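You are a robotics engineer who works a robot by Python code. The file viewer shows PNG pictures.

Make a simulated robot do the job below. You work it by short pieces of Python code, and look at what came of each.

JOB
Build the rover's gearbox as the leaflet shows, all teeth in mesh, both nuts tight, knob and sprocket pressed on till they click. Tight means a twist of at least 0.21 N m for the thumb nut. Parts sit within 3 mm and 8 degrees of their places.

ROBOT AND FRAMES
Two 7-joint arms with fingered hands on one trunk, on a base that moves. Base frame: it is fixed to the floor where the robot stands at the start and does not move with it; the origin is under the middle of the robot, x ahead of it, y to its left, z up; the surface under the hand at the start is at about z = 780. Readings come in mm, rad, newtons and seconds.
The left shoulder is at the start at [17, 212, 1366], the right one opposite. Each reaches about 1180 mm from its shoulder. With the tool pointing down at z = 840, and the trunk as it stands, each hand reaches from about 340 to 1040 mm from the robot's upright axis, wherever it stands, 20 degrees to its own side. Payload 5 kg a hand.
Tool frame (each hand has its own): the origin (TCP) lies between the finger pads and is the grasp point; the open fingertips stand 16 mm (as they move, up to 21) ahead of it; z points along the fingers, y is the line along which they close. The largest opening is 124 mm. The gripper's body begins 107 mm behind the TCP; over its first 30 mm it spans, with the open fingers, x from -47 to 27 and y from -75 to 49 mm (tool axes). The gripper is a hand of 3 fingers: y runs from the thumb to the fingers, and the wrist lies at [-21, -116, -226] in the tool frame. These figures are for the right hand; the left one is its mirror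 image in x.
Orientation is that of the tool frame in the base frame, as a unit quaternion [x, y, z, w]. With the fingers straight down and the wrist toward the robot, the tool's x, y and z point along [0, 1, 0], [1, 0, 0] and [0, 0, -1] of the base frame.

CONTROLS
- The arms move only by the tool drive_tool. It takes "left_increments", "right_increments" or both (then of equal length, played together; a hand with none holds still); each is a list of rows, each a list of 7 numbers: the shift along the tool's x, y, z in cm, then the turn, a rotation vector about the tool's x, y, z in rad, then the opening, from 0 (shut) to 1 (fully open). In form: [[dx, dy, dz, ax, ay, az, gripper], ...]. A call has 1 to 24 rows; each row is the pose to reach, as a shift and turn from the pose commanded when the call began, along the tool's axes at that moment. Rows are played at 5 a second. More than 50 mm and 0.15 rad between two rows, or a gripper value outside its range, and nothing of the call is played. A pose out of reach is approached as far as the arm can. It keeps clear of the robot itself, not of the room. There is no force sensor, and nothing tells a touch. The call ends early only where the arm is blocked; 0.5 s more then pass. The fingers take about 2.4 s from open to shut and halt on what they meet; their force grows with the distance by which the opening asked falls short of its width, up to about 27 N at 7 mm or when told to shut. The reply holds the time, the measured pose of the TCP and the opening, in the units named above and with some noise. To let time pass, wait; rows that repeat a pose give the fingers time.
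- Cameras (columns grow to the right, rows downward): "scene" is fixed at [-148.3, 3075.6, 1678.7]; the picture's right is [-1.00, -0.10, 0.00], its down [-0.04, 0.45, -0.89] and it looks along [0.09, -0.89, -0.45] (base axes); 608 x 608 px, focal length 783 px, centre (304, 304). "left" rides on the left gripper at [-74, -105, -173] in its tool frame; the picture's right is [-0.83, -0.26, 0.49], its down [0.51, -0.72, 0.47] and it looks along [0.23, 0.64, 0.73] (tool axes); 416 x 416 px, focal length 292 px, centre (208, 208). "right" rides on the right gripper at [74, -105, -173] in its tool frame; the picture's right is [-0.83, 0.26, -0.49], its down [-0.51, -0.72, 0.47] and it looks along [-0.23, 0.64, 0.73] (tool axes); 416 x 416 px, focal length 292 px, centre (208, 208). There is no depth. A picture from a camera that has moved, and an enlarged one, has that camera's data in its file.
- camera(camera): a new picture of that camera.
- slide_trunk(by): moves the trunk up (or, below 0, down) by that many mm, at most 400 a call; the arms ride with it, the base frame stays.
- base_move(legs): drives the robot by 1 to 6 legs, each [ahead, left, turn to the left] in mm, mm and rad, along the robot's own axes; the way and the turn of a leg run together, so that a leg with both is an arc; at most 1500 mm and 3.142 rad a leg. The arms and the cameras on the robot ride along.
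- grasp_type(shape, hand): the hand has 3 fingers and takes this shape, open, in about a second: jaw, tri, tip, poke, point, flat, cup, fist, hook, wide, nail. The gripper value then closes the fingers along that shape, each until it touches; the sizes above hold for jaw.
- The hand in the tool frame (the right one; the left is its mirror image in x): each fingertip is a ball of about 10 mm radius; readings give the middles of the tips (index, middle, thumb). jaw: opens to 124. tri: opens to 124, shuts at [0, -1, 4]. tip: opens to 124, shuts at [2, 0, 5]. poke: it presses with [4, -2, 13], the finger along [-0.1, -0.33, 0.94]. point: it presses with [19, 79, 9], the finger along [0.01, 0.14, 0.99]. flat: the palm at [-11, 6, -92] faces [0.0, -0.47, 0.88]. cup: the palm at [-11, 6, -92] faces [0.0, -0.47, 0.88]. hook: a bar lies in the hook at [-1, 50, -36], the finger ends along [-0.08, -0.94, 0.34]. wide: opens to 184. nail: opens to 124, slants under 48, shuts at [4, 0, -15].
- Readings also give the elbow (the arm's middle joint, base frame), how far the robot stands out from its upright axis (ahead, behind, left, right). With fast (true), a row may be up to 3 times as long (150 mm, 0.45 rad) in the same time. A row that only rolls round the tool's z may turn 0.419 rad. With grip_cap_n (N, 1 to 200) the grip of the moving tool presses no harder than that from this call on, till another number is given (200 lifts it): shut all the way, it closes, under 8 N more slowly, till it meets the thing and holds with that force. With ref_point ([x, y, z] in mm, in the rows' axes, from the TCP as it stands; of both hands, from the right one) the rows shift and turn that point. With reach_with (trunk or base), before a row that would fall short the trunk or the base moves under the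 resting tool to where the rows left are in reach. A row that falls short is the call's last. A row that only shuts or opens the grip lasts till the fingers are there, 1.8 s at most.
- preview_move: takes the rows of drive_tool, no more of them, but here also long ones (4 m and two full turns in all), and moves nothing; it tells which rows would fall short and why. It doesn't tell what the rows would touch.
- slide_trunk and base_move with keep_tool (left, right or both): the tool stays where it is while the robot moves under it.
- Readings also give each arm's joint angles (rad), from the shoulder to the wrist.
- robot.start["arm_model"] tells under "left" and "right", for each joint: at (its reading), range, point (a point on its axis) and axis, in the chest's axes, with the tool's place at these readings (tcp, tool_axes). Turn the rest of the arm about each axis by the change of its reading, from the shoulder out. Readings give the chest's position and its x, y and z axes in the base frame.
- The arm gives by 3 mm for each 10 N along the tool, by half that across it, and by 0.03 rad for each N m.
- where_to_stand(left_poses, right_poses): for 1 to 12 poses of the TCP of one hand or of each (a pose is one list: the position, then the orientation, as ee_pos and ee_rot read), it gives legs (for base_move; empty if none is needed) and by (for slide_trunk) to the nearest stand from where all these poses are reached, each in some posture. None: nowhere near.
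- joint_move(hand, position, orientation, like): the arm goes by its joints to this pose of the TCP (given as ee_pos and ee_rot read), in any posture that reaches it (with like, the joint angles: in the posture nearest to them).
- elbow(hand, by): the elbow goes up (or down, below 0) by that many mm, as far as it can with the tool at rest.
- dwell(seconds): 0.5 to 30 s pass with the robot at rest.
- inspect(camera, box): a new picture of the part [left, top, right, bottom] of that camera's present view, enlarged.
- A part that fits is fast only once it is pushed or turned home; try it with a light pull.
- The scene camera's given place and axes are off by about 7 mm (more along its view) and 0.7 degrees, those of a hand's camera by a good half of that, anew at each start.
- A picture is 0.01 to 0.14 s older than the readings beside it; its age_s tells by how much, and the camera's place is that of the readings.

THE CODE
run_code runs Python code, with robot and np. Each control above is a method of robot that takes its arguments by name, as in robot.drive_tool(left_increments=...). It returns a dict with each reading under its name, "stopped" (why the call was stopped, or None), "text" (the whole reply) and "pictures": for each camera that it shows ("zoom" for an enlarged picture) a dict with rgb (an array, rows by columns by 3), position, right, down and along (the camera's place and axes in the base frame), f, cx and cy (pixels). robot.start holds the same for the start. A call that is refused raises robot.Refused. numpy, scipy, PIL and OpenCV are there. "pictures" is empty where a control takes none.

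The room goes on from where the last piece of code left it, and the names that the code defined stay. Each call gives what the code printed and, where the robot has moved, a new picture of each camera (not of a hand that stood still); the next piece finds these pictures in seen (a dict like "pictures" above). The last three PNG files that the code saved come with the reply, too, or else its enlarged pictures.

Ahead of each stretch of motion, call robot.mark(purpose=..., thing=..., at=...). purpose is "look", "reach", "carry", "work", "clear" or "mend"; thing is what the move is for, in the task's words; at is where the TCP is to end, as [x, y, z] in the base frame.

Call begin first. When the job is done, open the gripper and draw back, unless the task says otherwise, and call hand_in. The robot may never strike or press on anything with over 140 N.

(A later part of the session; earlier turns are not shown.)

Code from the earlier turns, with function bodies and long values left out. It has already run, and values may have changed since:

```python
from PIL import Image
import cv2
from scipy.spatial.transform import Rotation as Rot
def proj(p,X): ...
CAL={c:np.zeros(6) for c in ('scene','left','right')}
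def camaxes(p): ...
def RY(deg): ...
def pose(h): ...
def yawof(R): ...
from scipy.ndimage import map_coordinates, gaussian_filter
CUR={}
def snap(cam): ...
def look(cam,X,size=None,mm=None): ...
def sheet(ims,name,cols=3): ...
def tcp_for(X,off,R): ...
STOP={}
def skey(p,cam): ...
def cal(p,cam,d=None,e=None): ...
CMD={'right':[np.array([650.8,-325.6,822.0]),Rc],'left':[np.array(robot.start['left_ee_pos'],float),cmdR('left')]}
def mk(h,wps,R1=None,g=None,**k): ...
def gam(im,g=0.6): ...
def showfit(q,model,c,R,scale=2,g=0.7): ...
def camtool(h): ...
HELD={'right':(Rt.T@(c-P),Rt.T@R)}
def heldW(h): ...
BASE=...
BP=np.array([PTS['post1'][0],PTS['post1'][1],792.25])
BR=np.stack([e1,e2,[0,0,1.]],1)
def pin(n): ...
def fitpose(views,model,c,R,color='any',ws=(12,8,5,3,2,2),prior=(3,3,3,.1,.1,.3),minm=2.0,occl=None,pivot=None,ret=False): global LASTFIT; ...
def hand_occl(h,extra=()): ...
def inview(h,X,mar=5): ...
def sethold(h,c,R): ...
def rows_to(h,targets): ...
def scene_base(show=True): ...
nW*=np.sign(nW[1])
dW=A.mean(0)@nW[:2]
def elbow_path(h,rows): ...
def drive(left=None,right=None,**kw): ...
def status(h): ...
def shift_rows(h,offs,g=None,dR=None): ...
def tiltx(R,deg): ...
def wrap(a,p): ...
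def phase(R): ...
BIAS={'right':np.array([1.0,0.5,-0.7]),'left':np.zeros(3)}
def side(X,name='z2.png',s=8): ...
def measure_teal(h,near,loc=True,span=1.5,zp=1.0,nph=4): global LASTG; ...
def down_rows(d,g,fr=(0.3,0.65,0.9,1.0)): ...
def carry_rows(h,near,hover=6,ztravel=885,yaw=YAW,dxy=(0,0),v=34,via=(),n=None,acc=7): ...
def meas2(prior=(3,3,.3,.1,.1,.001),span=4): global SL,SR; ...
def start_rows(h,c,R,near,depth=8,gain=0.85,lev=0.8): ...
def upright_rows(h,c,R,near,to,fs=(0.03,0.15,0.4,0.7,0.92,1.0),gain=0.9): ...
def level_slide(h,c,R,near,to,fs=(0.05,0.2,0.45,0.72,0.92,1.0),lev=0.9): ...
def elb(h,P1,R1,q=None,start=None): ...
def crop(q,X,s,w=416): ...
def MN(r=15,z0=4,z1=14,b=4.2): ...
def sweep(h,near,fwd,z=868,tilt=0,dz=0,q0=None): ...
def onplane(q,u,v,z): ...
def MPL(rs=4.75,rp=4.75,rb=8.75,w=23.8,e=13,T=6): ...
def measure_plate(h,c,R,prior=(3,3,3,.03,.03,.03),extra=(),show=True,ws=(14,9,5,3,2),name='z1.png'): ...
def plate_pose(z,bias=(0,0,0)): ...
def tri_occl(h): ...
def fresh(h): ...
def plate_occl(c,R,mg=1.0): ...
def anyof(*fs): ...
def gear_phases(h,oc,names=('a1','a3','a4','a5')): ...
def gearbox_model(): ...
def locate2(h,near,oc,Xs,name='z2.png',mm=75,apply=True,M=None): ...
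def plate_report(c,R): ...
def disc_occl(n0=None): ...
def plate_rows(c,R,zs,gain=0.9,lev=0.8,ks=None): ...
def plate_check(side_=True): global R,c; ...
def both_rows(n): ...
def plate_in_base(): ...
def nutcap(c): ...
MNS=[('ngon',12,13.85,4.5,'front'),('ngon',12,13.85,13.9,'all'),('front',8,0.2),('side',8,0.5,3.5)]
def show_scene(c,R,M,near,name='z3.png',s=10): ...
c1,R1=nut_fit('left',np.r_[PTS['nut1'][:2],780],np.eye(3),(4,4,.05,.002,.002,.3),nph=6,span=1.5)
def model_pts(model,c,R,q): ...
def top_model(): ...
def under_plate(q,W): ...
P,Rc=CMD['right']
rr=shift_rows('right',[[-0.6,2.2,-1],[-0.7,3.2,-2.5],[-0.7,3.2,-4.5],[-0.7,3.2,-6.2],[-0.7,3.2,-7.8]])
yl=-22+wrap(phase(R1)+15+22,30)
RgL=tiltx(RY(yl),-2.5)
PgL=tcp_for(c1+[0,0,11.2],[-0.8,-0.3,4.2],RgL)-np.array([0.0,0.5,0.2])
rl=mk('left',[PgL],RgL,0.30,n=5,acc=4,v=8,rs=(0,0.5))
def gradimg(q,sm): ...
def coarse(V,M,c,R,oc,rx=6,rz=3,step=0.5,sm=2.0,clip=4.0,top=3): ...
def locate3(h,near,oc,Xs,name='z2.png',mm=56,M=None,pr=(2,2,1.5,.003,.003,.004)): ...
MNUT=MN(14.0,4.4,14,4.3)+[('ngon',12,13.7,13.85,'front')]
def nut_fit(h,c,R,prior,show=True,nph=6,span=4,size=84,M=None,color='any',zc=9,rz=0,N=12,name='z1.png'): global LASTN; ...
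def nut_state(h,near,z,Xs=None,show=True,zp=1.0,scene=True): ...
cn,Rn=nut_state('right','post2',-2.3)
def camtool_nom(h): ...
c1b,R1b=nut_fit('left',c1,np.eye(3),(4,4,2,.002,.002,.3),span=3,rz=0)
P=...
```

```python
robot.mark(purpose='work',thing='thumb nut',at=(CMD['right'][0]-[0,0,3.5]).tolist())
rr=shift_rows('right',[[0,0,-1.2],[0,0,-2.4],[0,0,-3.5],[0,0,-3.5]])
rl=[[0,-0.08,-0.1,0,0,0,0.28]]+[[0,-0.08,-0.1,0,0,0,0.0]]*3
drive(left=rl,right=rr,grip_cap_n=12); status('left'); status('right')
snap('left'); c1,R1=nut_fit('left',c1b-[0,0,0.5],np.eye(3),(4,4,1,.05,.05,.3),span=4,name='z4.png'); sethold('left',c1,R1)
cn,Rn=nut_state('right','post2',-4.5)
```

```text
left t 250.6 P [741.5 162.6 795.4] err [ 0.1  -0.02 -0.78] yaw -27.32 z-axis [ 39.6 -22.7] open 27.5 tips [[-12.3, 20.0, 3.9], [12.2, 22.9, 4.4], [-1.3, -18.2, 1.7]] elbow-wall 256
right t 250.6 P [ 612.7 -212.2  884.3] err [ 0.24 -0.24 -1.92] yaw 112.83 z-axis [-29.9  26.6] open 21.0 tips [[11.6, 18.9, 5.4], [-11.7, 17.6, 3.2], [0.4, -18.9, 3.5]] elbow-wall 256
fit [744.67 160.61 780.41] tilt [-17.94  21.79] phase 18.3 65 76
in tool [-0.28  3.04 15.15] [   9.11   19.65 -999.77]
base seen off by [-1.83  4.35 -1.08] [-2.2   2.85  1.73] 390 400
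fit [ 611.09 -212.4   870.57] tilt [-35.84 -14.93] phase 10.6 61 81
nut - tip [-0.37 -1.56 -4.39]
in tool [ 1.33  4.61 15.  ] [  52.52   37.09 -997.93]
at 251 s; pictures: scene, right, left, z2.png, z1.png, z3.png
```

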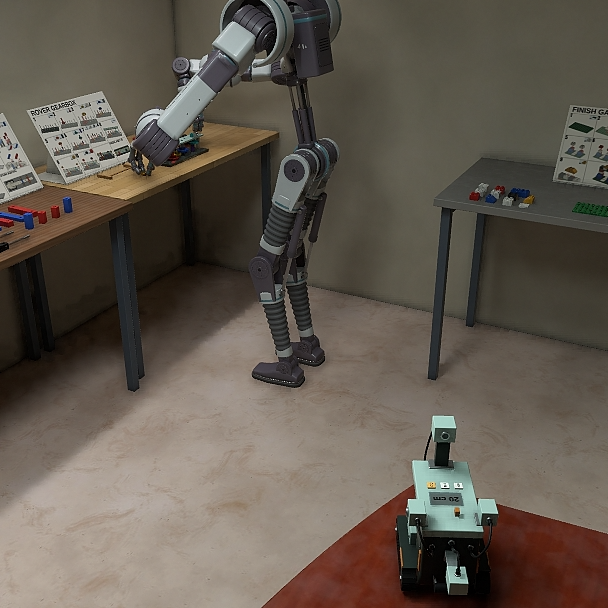

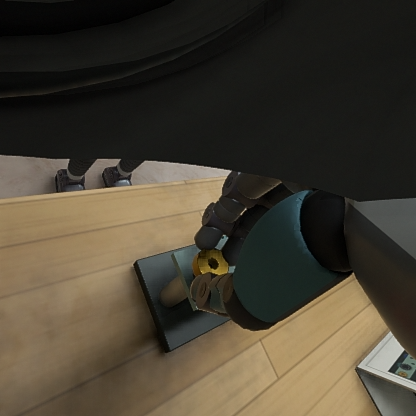

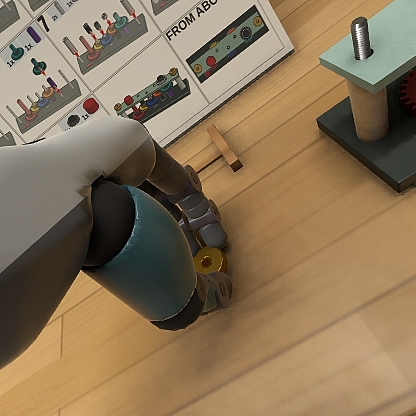

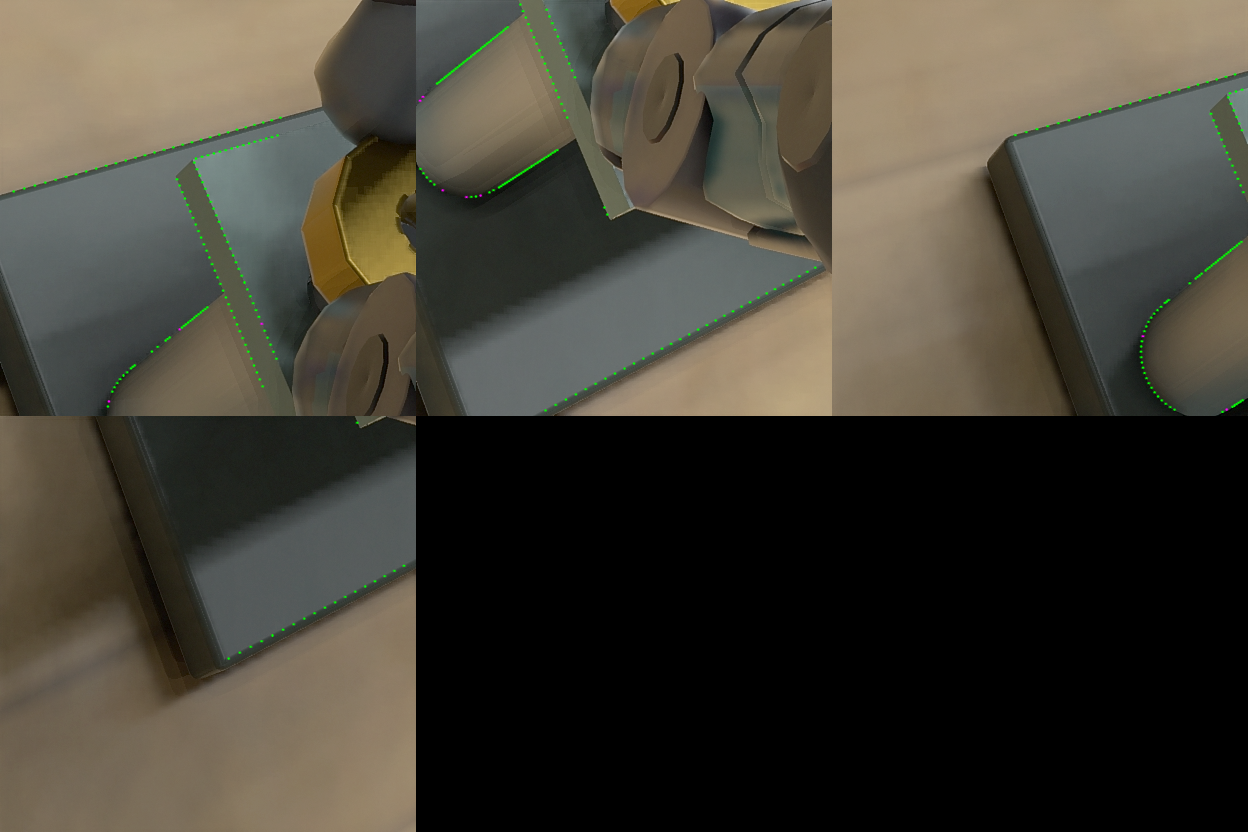

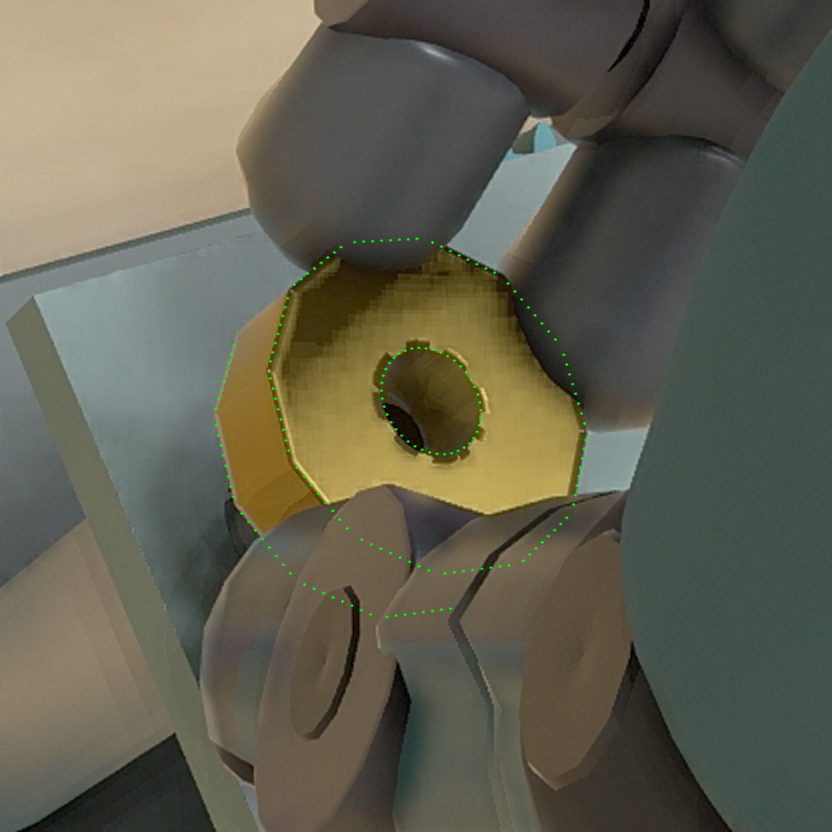

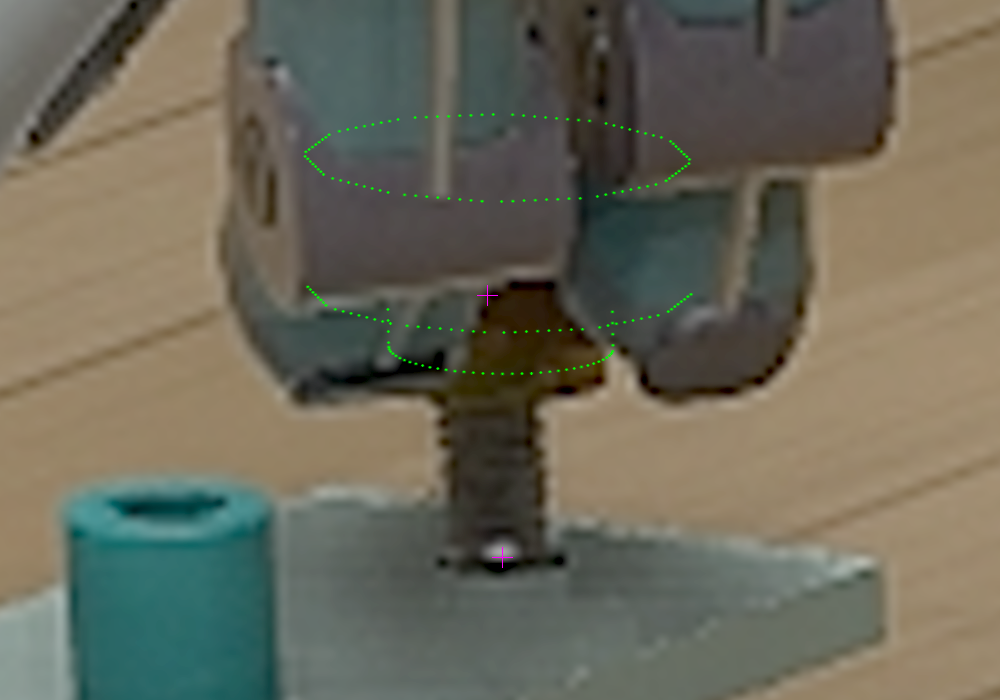

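```python
rr=shift_rows('right',[[0,0,-1.3],[0,0,-2.7],[0,0,-4]]); rl=shift_rows('left',[[0,0,4],[0,0,12],[0,0,22]])
drive(left=rl,right=rr,grip_cap_n=12); status('left'); status('right')
snap('left'); c1,R1=nut_fit('left',heldW('left')[0],np.eye(3),(4,4,1,.05,.05,.3),span=4,name='z4.png'); sethold('left',c1,R1)
cn,Rn=nut_state('right','post2',-8.5)
```

```text
left t 251.7 P [741.7 161.6 818.3] err [ 0.3  -1.02  0.12] yaw -27.16 z-axis [ 40.7 -24.4] open 21.1 tips [[-11.6, 18.9, 5.1], [12.5, 21.3, 5.4], [-0.7, -18.1, 3.1]] elbow-wall 258
right t 251.7 P [ 613.  -212.   881.2] err [ 0.54 -0.04 -1.02] yaw 112.82 z-axis [-32.2  28.2] open 21.0 tips [[11.6, 18.9, 5.4], [-11.7, 17.6, 3.2], [0.4, -18.9, 3.5]] elbow-wall 258
fit [743.16 159.93 802.73] tilt [10.16 -2.54] phase 18.8 59 72
in tool [-0.77  1.33 15.65] [  -0.74   57.49 -998.35]
base seen off by [-2.24  4.95 -2.19] [-2.22  2.94  1.84] 391 398
fit [ 610.99 -212.74  866.87] tilt [-16.56 -15.57] phase 11.1 55 78
nut - tip [-0.47 -1.89 -8.09]
in tool [ 1.99  4.88 16.75] [  36.47   31.41 -998.84]
at 252 s; pictures: scene, right, left, z2.png, z1.png, z3.png
```

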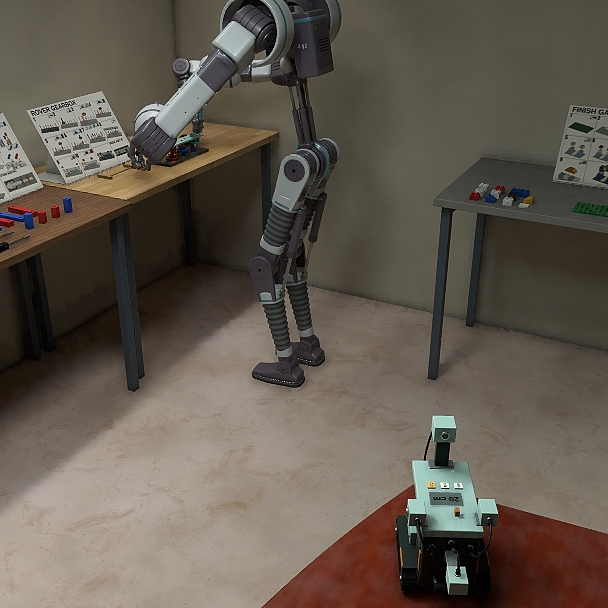

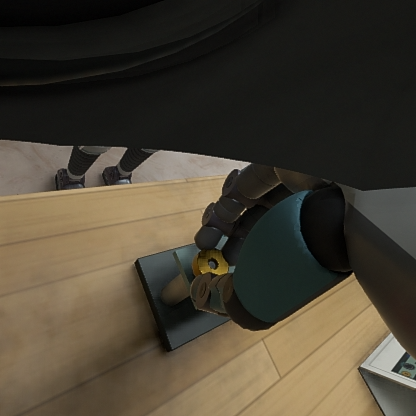

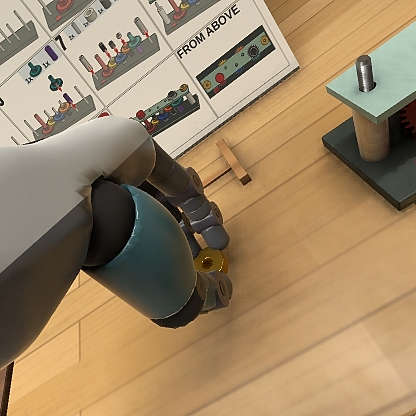

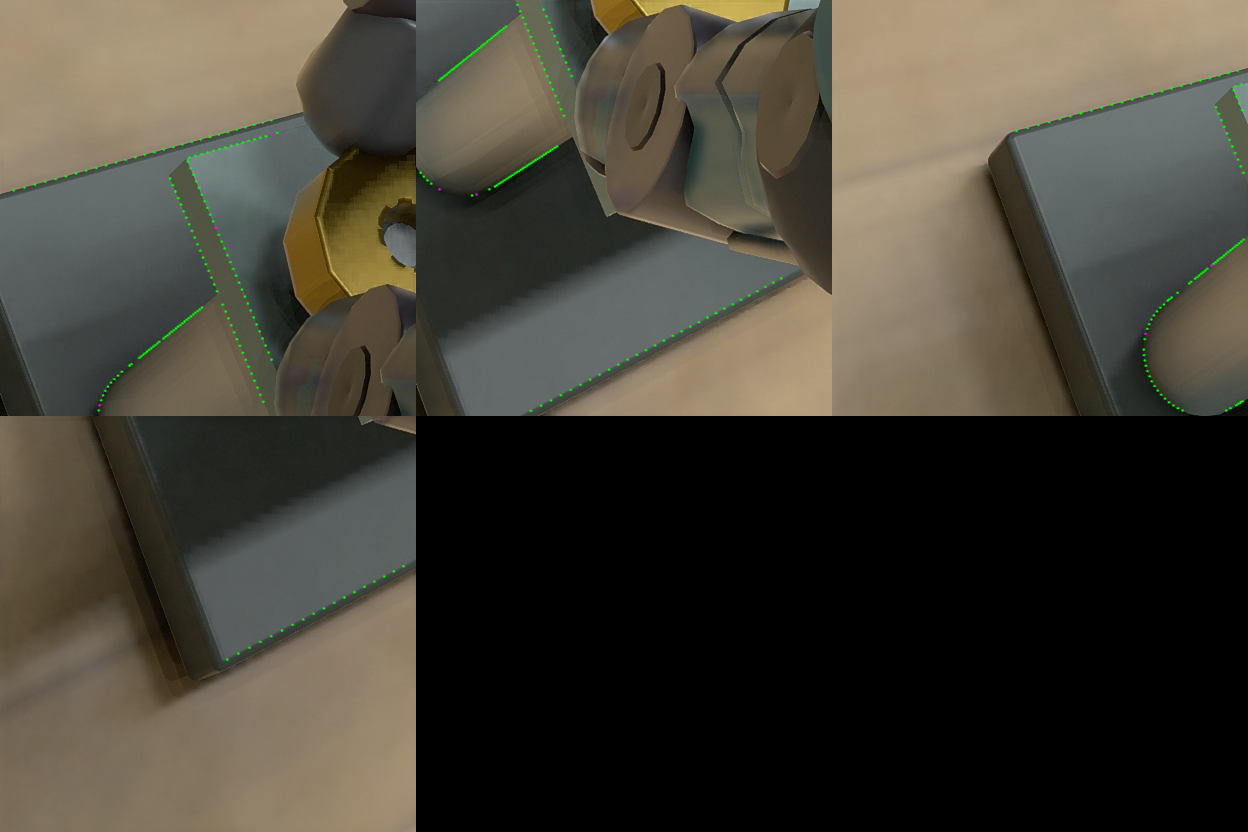

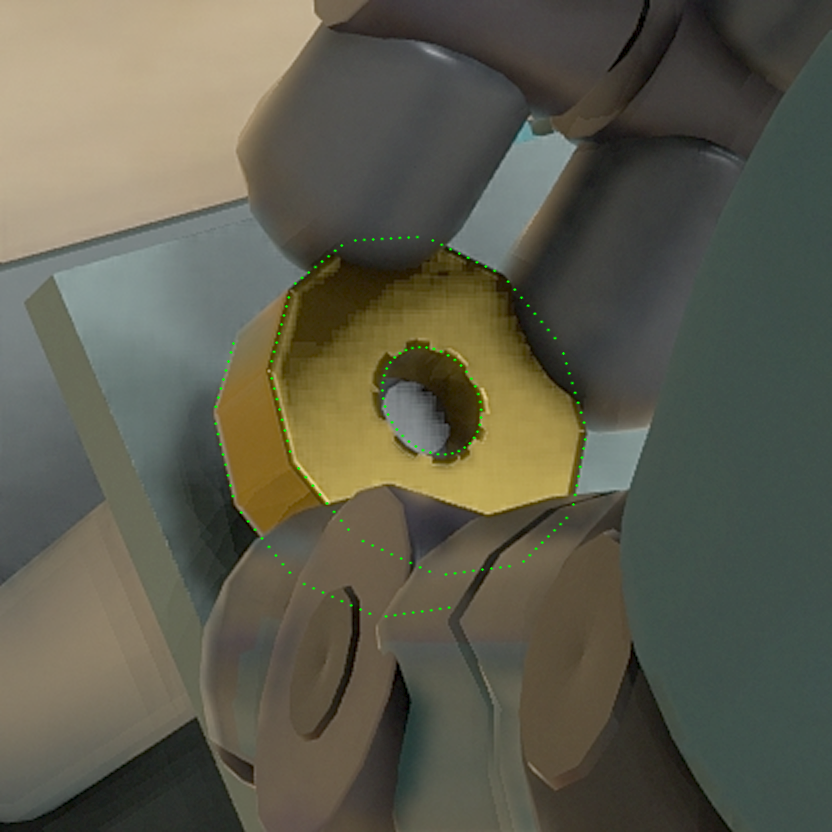

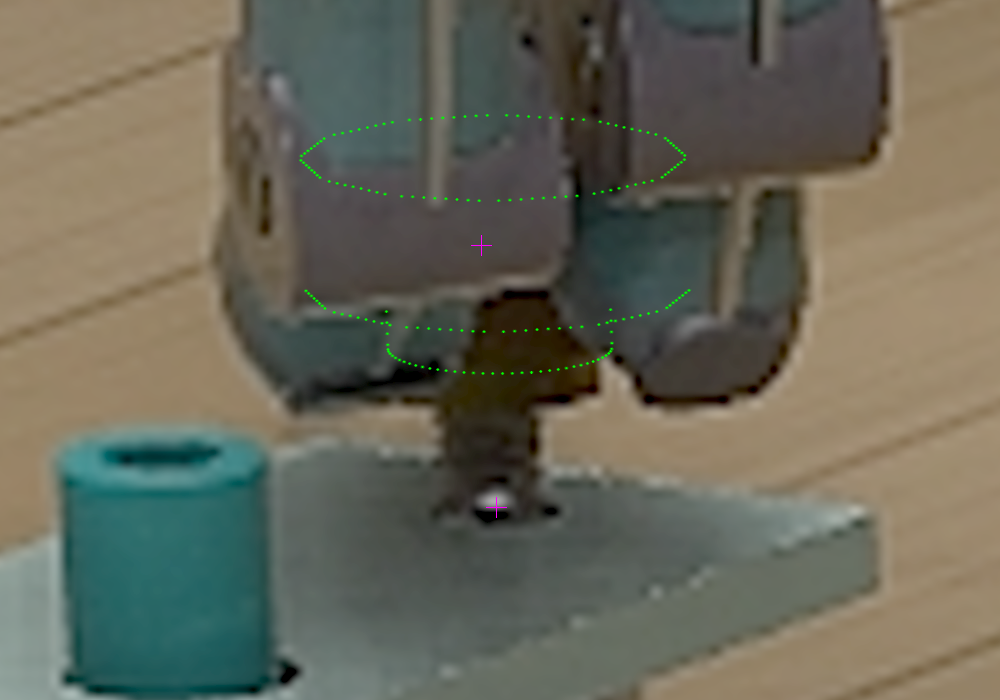

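```python
HELD['left']=(np.array([-0.6,2.0,15.5]),HELD['left'][1]); ax=np.array([0.0,0.044,-1]); ax/=np.linalg.norm(ax); Rh=HELD['left'][1]; HELD['left']=(HELD['left'][0],Rot.from_rotvec(np.cross(Rh[:,2],ax)).as_matrix()@Rh)
BIAS['left']=np.array([-0.2,0.6,0.0])
rl=carry_rows('left','post1',hover=5,ztravel=888,yaw=-22,v=30)
rr=shift_rows('right',[[0,0,-1.3],[0,0,-2.7],[0,0,-4]]); rr=rr+[rr[-1]]*(len(rl)-3)
robot.mark(purpose='carry',thing='thumb nut',at=(pin('post1')+[0,0,20]).tolist())
drive(left=rl,right=rr,grip_cap_n=12); status('left'); status('right')
c1,R1=nut_state('left','post1',5,show=False); Image.fromarray(showfit(LASTN[0],MNUT,c1,R1,2,.6)).save('z4.png')
cn,Rn=nut_state('right','post2',-13.5,show=False); sheet([np.array(Image.open('z4.png')),showfit(LASTN[0],MNUT,cn,Rn,2,.6)],'z1.png',2); show_scene(cn,Rn,MNS,'post2')
```

```text
left t 254.5 P [701.6  15.4 896.2] err [ 0.37 -1.2   0.84] yaw -22.12 z-axis [ 45.  -13.1] open 21.0 tips [[-11.6, 18.9, 5.1], [12.5, 21.3, 5.4], [-0.7, -18.1, 3.1]] elbow-wall 258
right t 254.5 P [ 613.8 -211.7  877.1] err [ 1.34  0.26 -1.12] yaw 112.82 z-axis [-32.2  28.2] open 20.7 tips [[12.1, 20.6, 5.4], [-12.1, 19.2, 3.9], [0.5, -18.5, 3.2]] elbow-wall 258
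base seen off by [-0.51 -0.03 -1.18] [-1.7  -6.01 -0.69] 376 393
fit [704.81  14.54 880.21] tilt [ 2.98 -3.64] phase 23.8 50 63
nut - tip [ 1.53 -1.1   5.25]
in tool [ 0.11  2.   17.28] [   1.84   44.55 -999.01]
base seen off by [-1.55  5.1  -1.9 ] [-2.27  3.65  0.87] 362 370
fit [ 611.58 -211.43  862.13] tilt [-24.67 -23.4 ] phase 10.8 69 79
nut - tip [  0.12  -0.58 -12.83]
in tool [ 1.12  5.75 17.13] [  46.31   27.12 -998.56]
at 254 s; pictures: scene, right, left, z4.png, z1.png, z3.png
```

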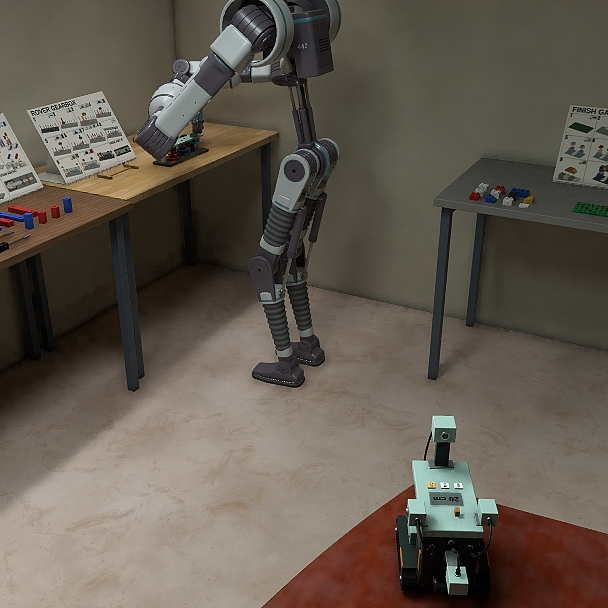

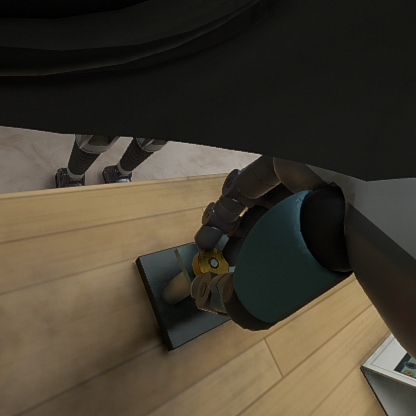

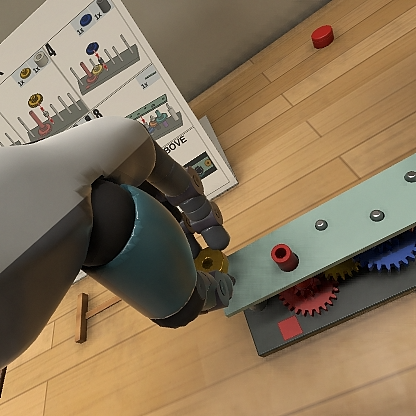

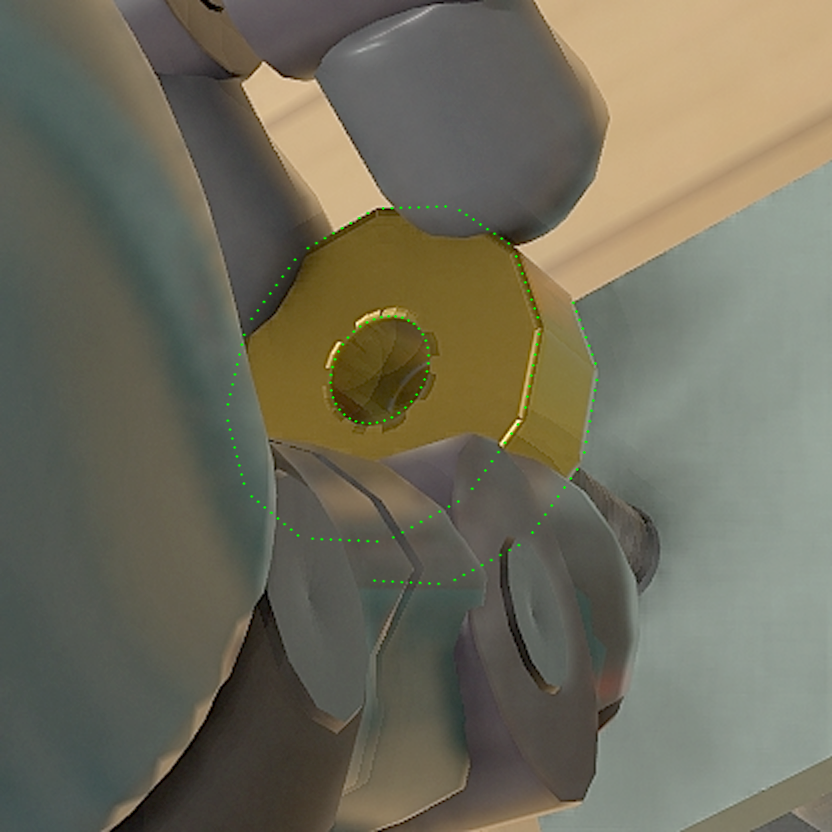

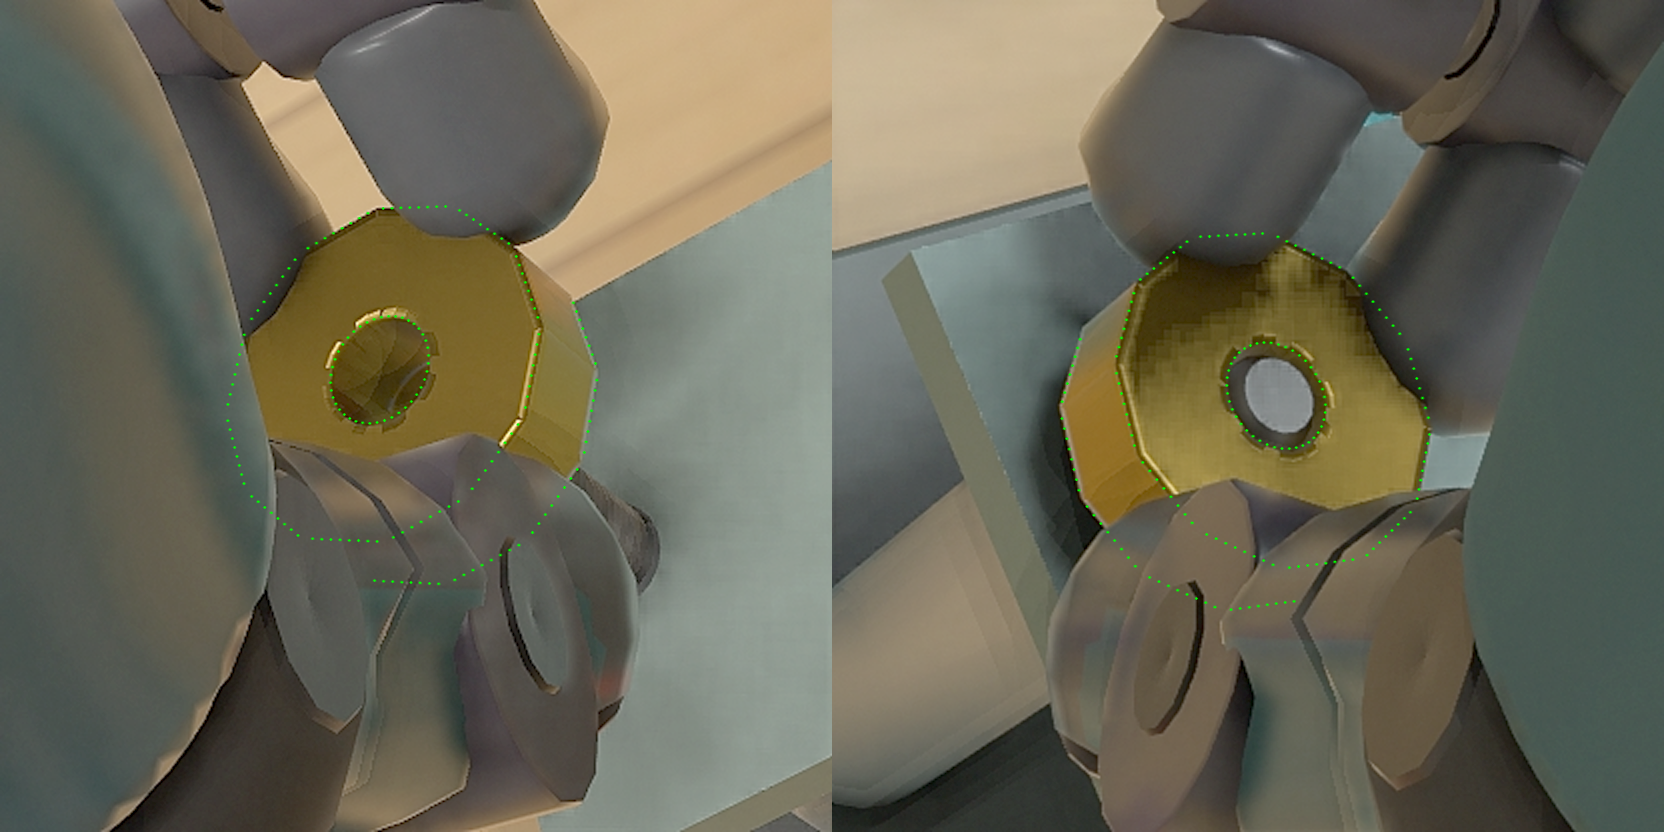

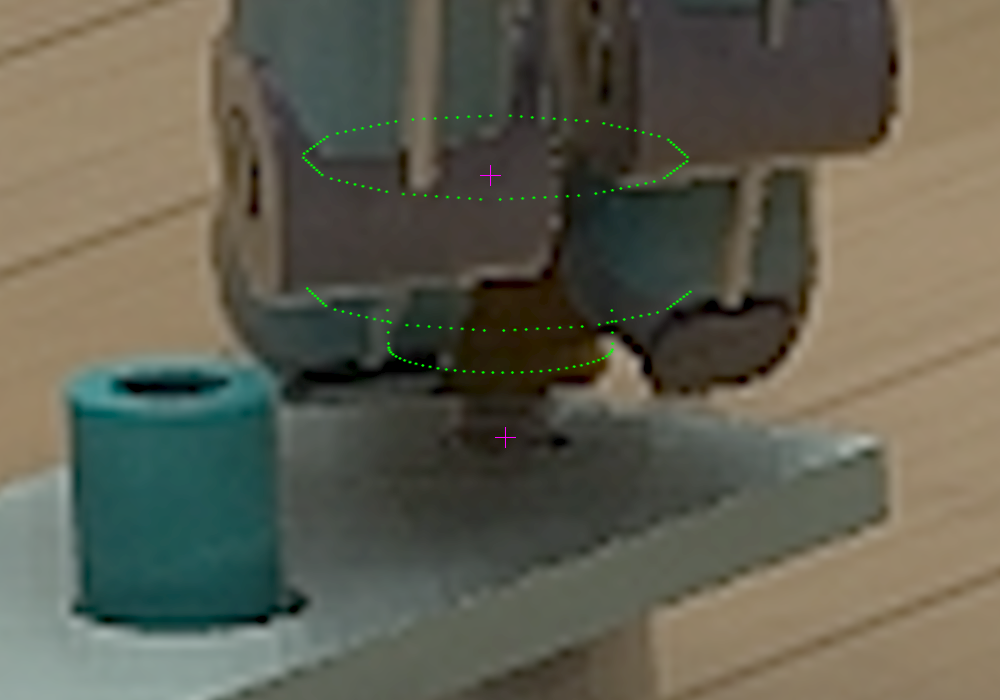

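```python
d=c1-pin('post1')+[-0.3,0.1,0.6]
rl=shift_rows('left',[[-0.6*d[0],-0.6*d[1],-1.5],[-0.9*d[0],-0.9*d[1],-3.5],[-0.9*d[0],-0.9*d[1],-5.7],[-0.9*d[0],-0.9*d[1],-8],[-0.9*d[0],-0.9*d[1],-11],[-0.9*d[0],-0.9*d[1],-d[2]-7.5]])
rr=shift_rows('right',[[0,0,-0.8],[0,0,-1.7],[0,0,-2.5]])
drive(left=rl,right=rr,grip_cap_n=12); status('left'); status('right')
def both_state(zl,zr,sc=True):
    global c1,R1,cn,Rn
    c1,R1=nut_state('left','post1',zl,show=False); a=showfit(LASTN[0],MNUT,c1,R1,2,.6)
    cn,Rn=nut_state('right','post2',zr,show=False); sheet([a,showfit(LASTN[0],MNUT,cn,Rn,2,.6)],'z1.png',2)
    if sc: show_scene(cn,Rn,MNS,'post2')
both_state(-7.5,-15.5)
```

```text
left t 256.1 P [699.6  17.6 882.3] err [-0.53  0.1   0.29] yaw -22.12 z-axis [ 45.  -13.1] open 21.7 tips [[-12.3, 18.5, 3.7], [12.8, 21.5, 4.3], [-1.4, -19.1, 2.5]] elbow-wall 260
right t 256.1 P [ 613.8 -211.7  876.6] err [1.34 0.26 0.88] yaw 112.94 z-axis [-30.3  28.5] open 20.1 tips [[12.1, 20.6, 5.4], [-12.1, 19.2, 3.9], [0.5, -18.5, 3.2]] elbow-wall 260
base seen off by [-0.8   0.38 -2.02] [-1.54 -6.81 -0.69] 318 330
fit [701.73  15.14 867.48] tilt [-7.32 23.18] phase 26.4 56 69
nut - tip [-1.55 -0.5  -7.48]
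in tool [-1.49  1.28 16.92] [  22.38   24.24 -999.46]
base seen off by [-1.6   5.07 -1.88] [-1.4   3.14  0.54] 356 365
fit [ 611.34 -209.56  859.63] tilt [-11.42  -9.36] phase 11.5 49 74
nut - tip [ -0.11   1.29 -15.33]
in tool [ 0.65  7.49 19.16] [  27.48   33.97 -999.05]
at 256 s; pictures: scene, left, z1.png, z3.png
```

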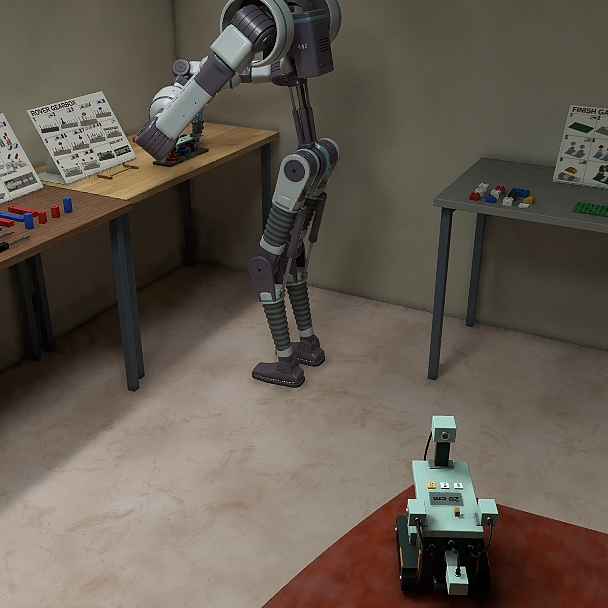

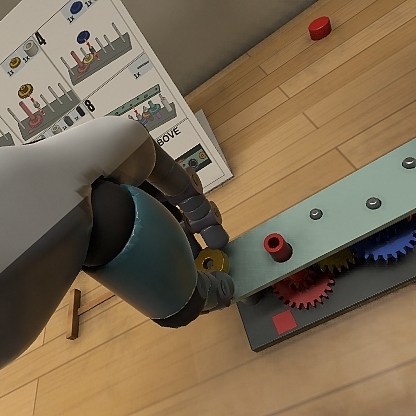

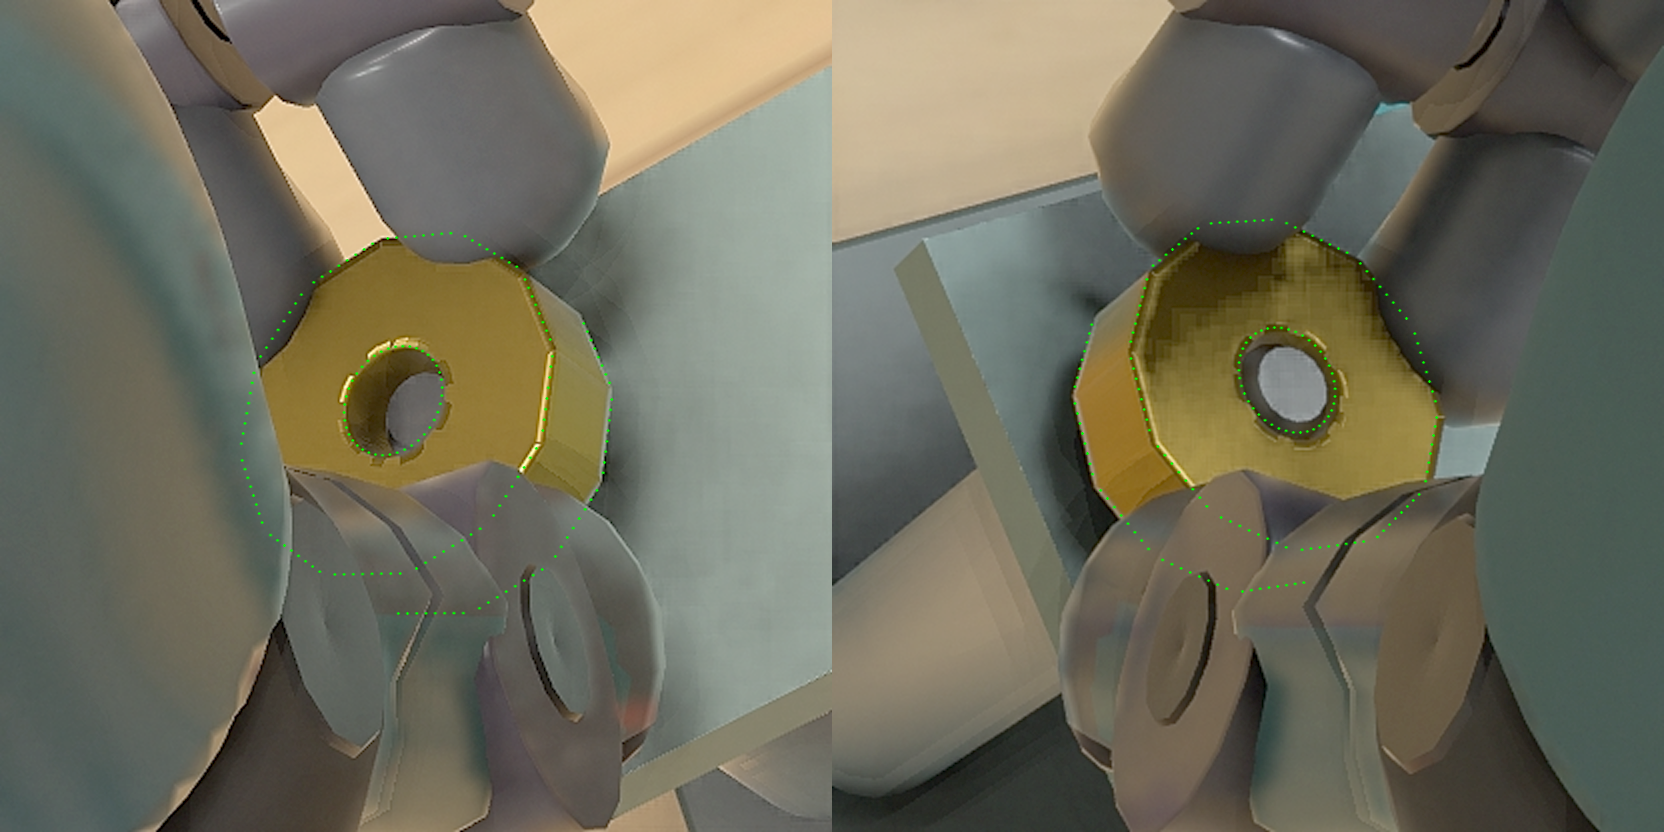

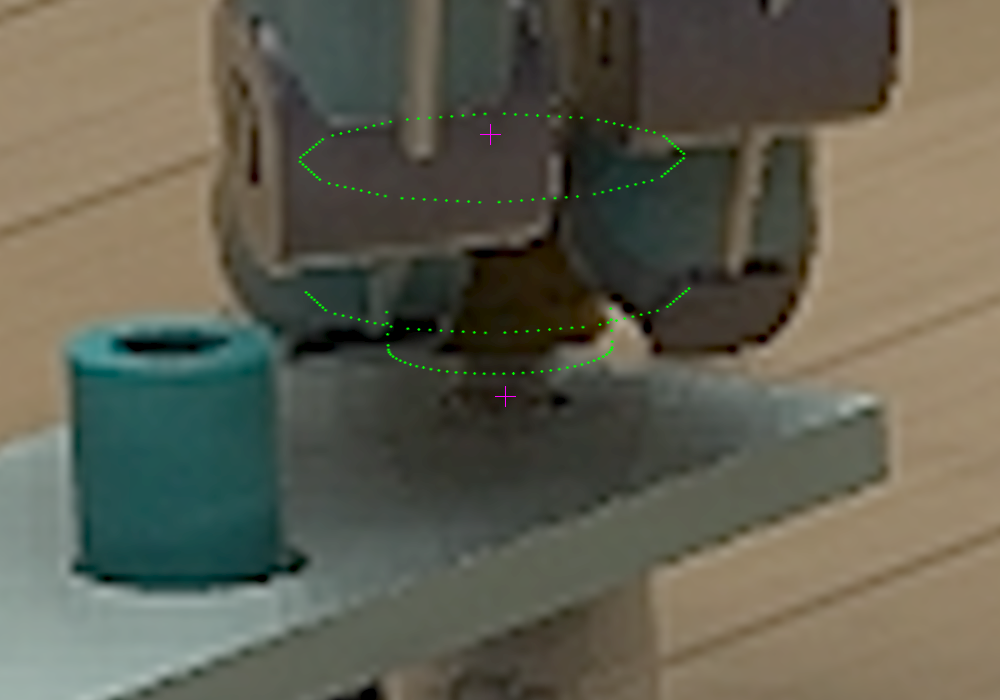

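```python
drive(left=shift_rows('left',[[0.2,0,-2],[0.3,0,-4.3],[0.3,0,-6]])); status('left')
NAX={'right':np.array([0.1,1.8,17.5]),'left':np.array([0.0,2.2,16.5])}; POST={'right':'post2','left':'post1'}
for h in NAX: P,Rc=CMD[h]; print(h,'cmd nut - pin',P+Rc@NAX[h]-pin(POST[h]),yawof(Rc)+22)
def ease(n,a=2):
    w=np.minimum(1,np.minimum(np.arange(1,n+1),np.arange(n,0,-1))/(a+1)); return np.cumsum(w)/w.sum()
def turn_targets(h,deg,n,dz=0,g=None,start=None,dxy=(0,0),a=2):
    P,Rc=CMD[h] if start is None else start; c=P+Rc@NAX[h]; T=[]
    for f in ease(n,a):
        D=Rot.from_euler('z',deg*f,degrees=True).as_matrix(); T.append((c+D@(P-c)+np.r_[np.array(dxy)*f,dz*f],D@Rc,g))
    return T
rr=rows_to('right',turn_targets('right',-170,22,0.0,dxy=(-0.3,0.3))); rl=rows_to('left',turn_targets('left',-145,22,-0.5))
print(robot.preview_move(left_increments=rl,right_increments=rr)['text'][:500]); print([round(e@nW-dW) for _,e in elbow_path('right',rr)]); print(elbow_path('right',rr)[-1][0],elbow_path('left',rl)[-1][0])
c1,R1=nut_state('left','post1',-14,show=False); Image.fromarray(showfit(LASTN[0],MNUT,c1,R1,2,.6)).save('z1.png')
```

```text
left t 257.2 P [700.3  16.2 878.4] err [-0.13 -1.3   2.39] yaw -22.12 z-axis [ 45.  -13.1] open 22.9 tips [[-12.3, 18.5, 3.7], [12.8, 21.5, 4.3], [-2.3, -17.9, 3.2]] elbow-wall 260
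right cmd nut - pin [ -0.4    1.03 -16.64] 134.97614814459598
left cmd nut - pin [ -0.15   0.77 -15.34] 2.8480481972792404e-08
every row is in reach
left fingertips at the last pose, as now bent (base frame): [[685.0, 24.0, 872.0], [688.0, -1.0, 873.0], [723.0, 22.0, 872.0]]
right fingertips at the last pose, as now bent (base frame): [[631.0, -218.0, 871.0], [610.0, -231.0, 872.0], [601.0, -192.0, 871.0]]
[256, 249, 239, 229, 218, 208, 199, 190, 182, 176, 172, 171, 174, 181, 192, 207, 224, 243, 264, 285, 300, 308]
[ 0.37  0.59 -0.43  2.07  0.01 -1.64  1.13] [ 1.26  0.37 -1.37  1.31  1.82 -1.52 -1.67]
base seen off by [-0.25  0.44 -1.03] [ -2.74 -11.06  -1.81] 332 362
fit [704.24  14.68 860.82] tilt [-7.62 26.9 ] phase 25.4 49 60
nut - tip [  0.95  -0.97 -14.14]
in tool [ 0.32  3.11 18.76] [  25.25   18.2  -999.52]
at 257 s; pictures: scene, left, z1.png
```

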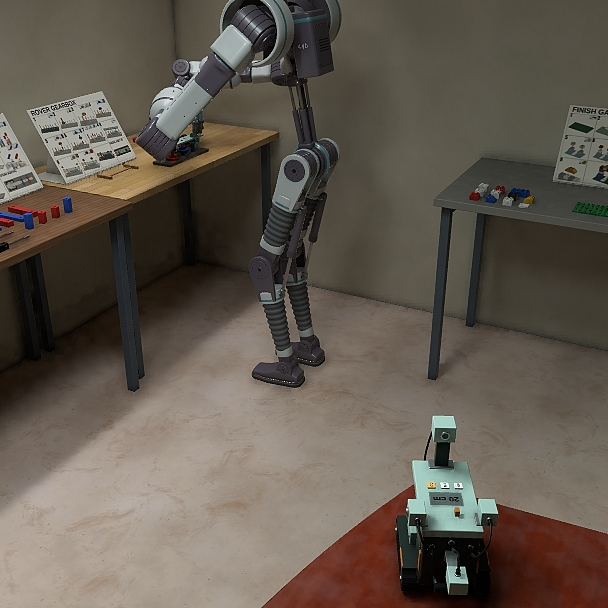

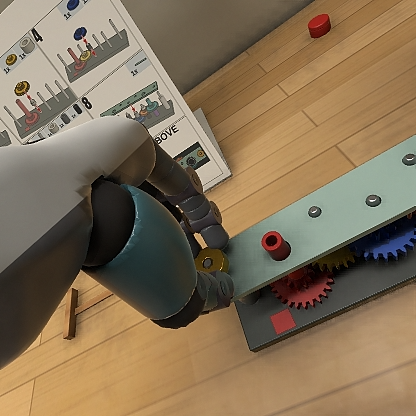

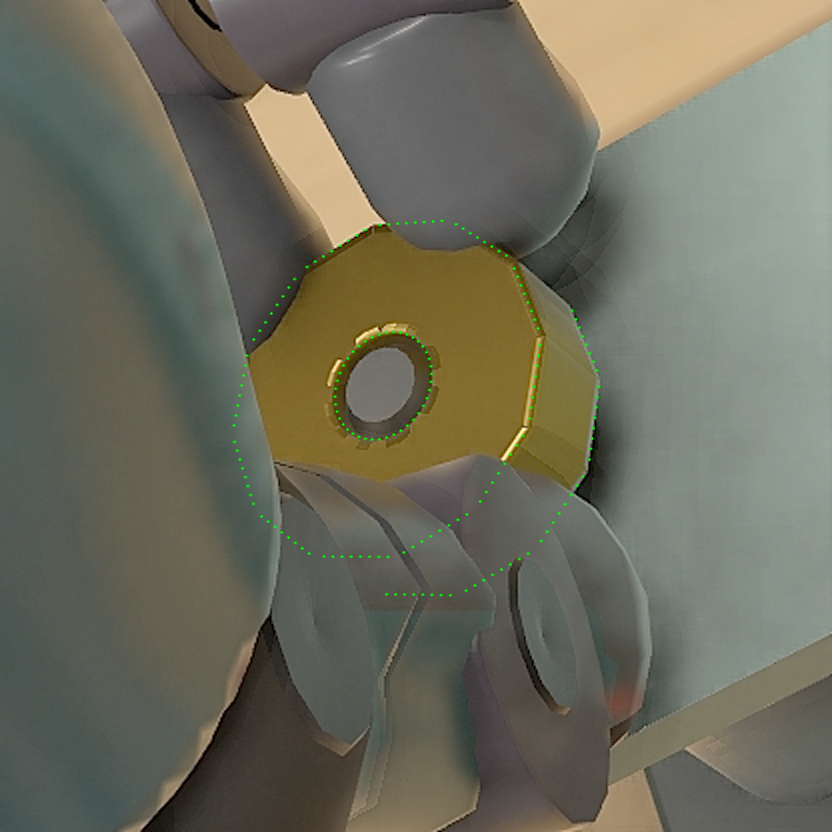

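```python
robot.mark(purpose='work',thing='both thumb nuts',at=CMD['right'][0].tolist())
drive(left=rl,right=rr,grip_cap_n=12); status('left'); status('right')
p=scene_base(); both_state(-14.5,-14.5)
```

```text
left t 262.1 P [706.6  17.3 876.9] err [0.62 0.23 1.39] yaw -166.93 z-axis [-40.2  -8.9] open 21.1 tips [[-11.9, 19.3, 5.1], [12.1, 19.2, 4.6], [-1.2, -18.8, 3.2]] elbow-wall 299
right t 262.1 P [ 608.4 -208.   876.9] err [-0.61 -0.35  1.18] yaw -57.14 z-axis [ 37.  -26.6] open 21.1 tips [[12.2, 19.1, 3.8], [-11.5, 18.0, 3.6], [0.2, -17.7, 1.6]] elbow-wall 299
base shift in scene px [(0.0, 0.0, 0.99), (-1.0, 4.25, 0.63), (-6.25, 7.25, 0.63), (0.0, 0.0, 0.98)]
base seen off by [ 2.08  1.67 -0.25] [-7.58  9.15 -3.66] 439 454
fit [702.54  15.56 860.58] tilt [-0.48 19.  ] phase 1.0 52 66
nut - tip [ -0.75  -0.08 -14.38]
in tool [-0.3   1.41 16.64] [ -24.35   26.67 -999.35]
base seen off by [-1.21 -0.9  -1.77] [0.32 0.29 2.13] 260 261
fit [ 611.71 -210.43  860.72] tilt [19.52  1.88] phase 24.2 67 73
nut - tip [  0.25   0.42 -14.24]
in tool [-0.35  3.17 18.09] [  34.16   51.82 -998.07]
at 262 s; pictures: scene, right, left, z1.png, z3.png
```

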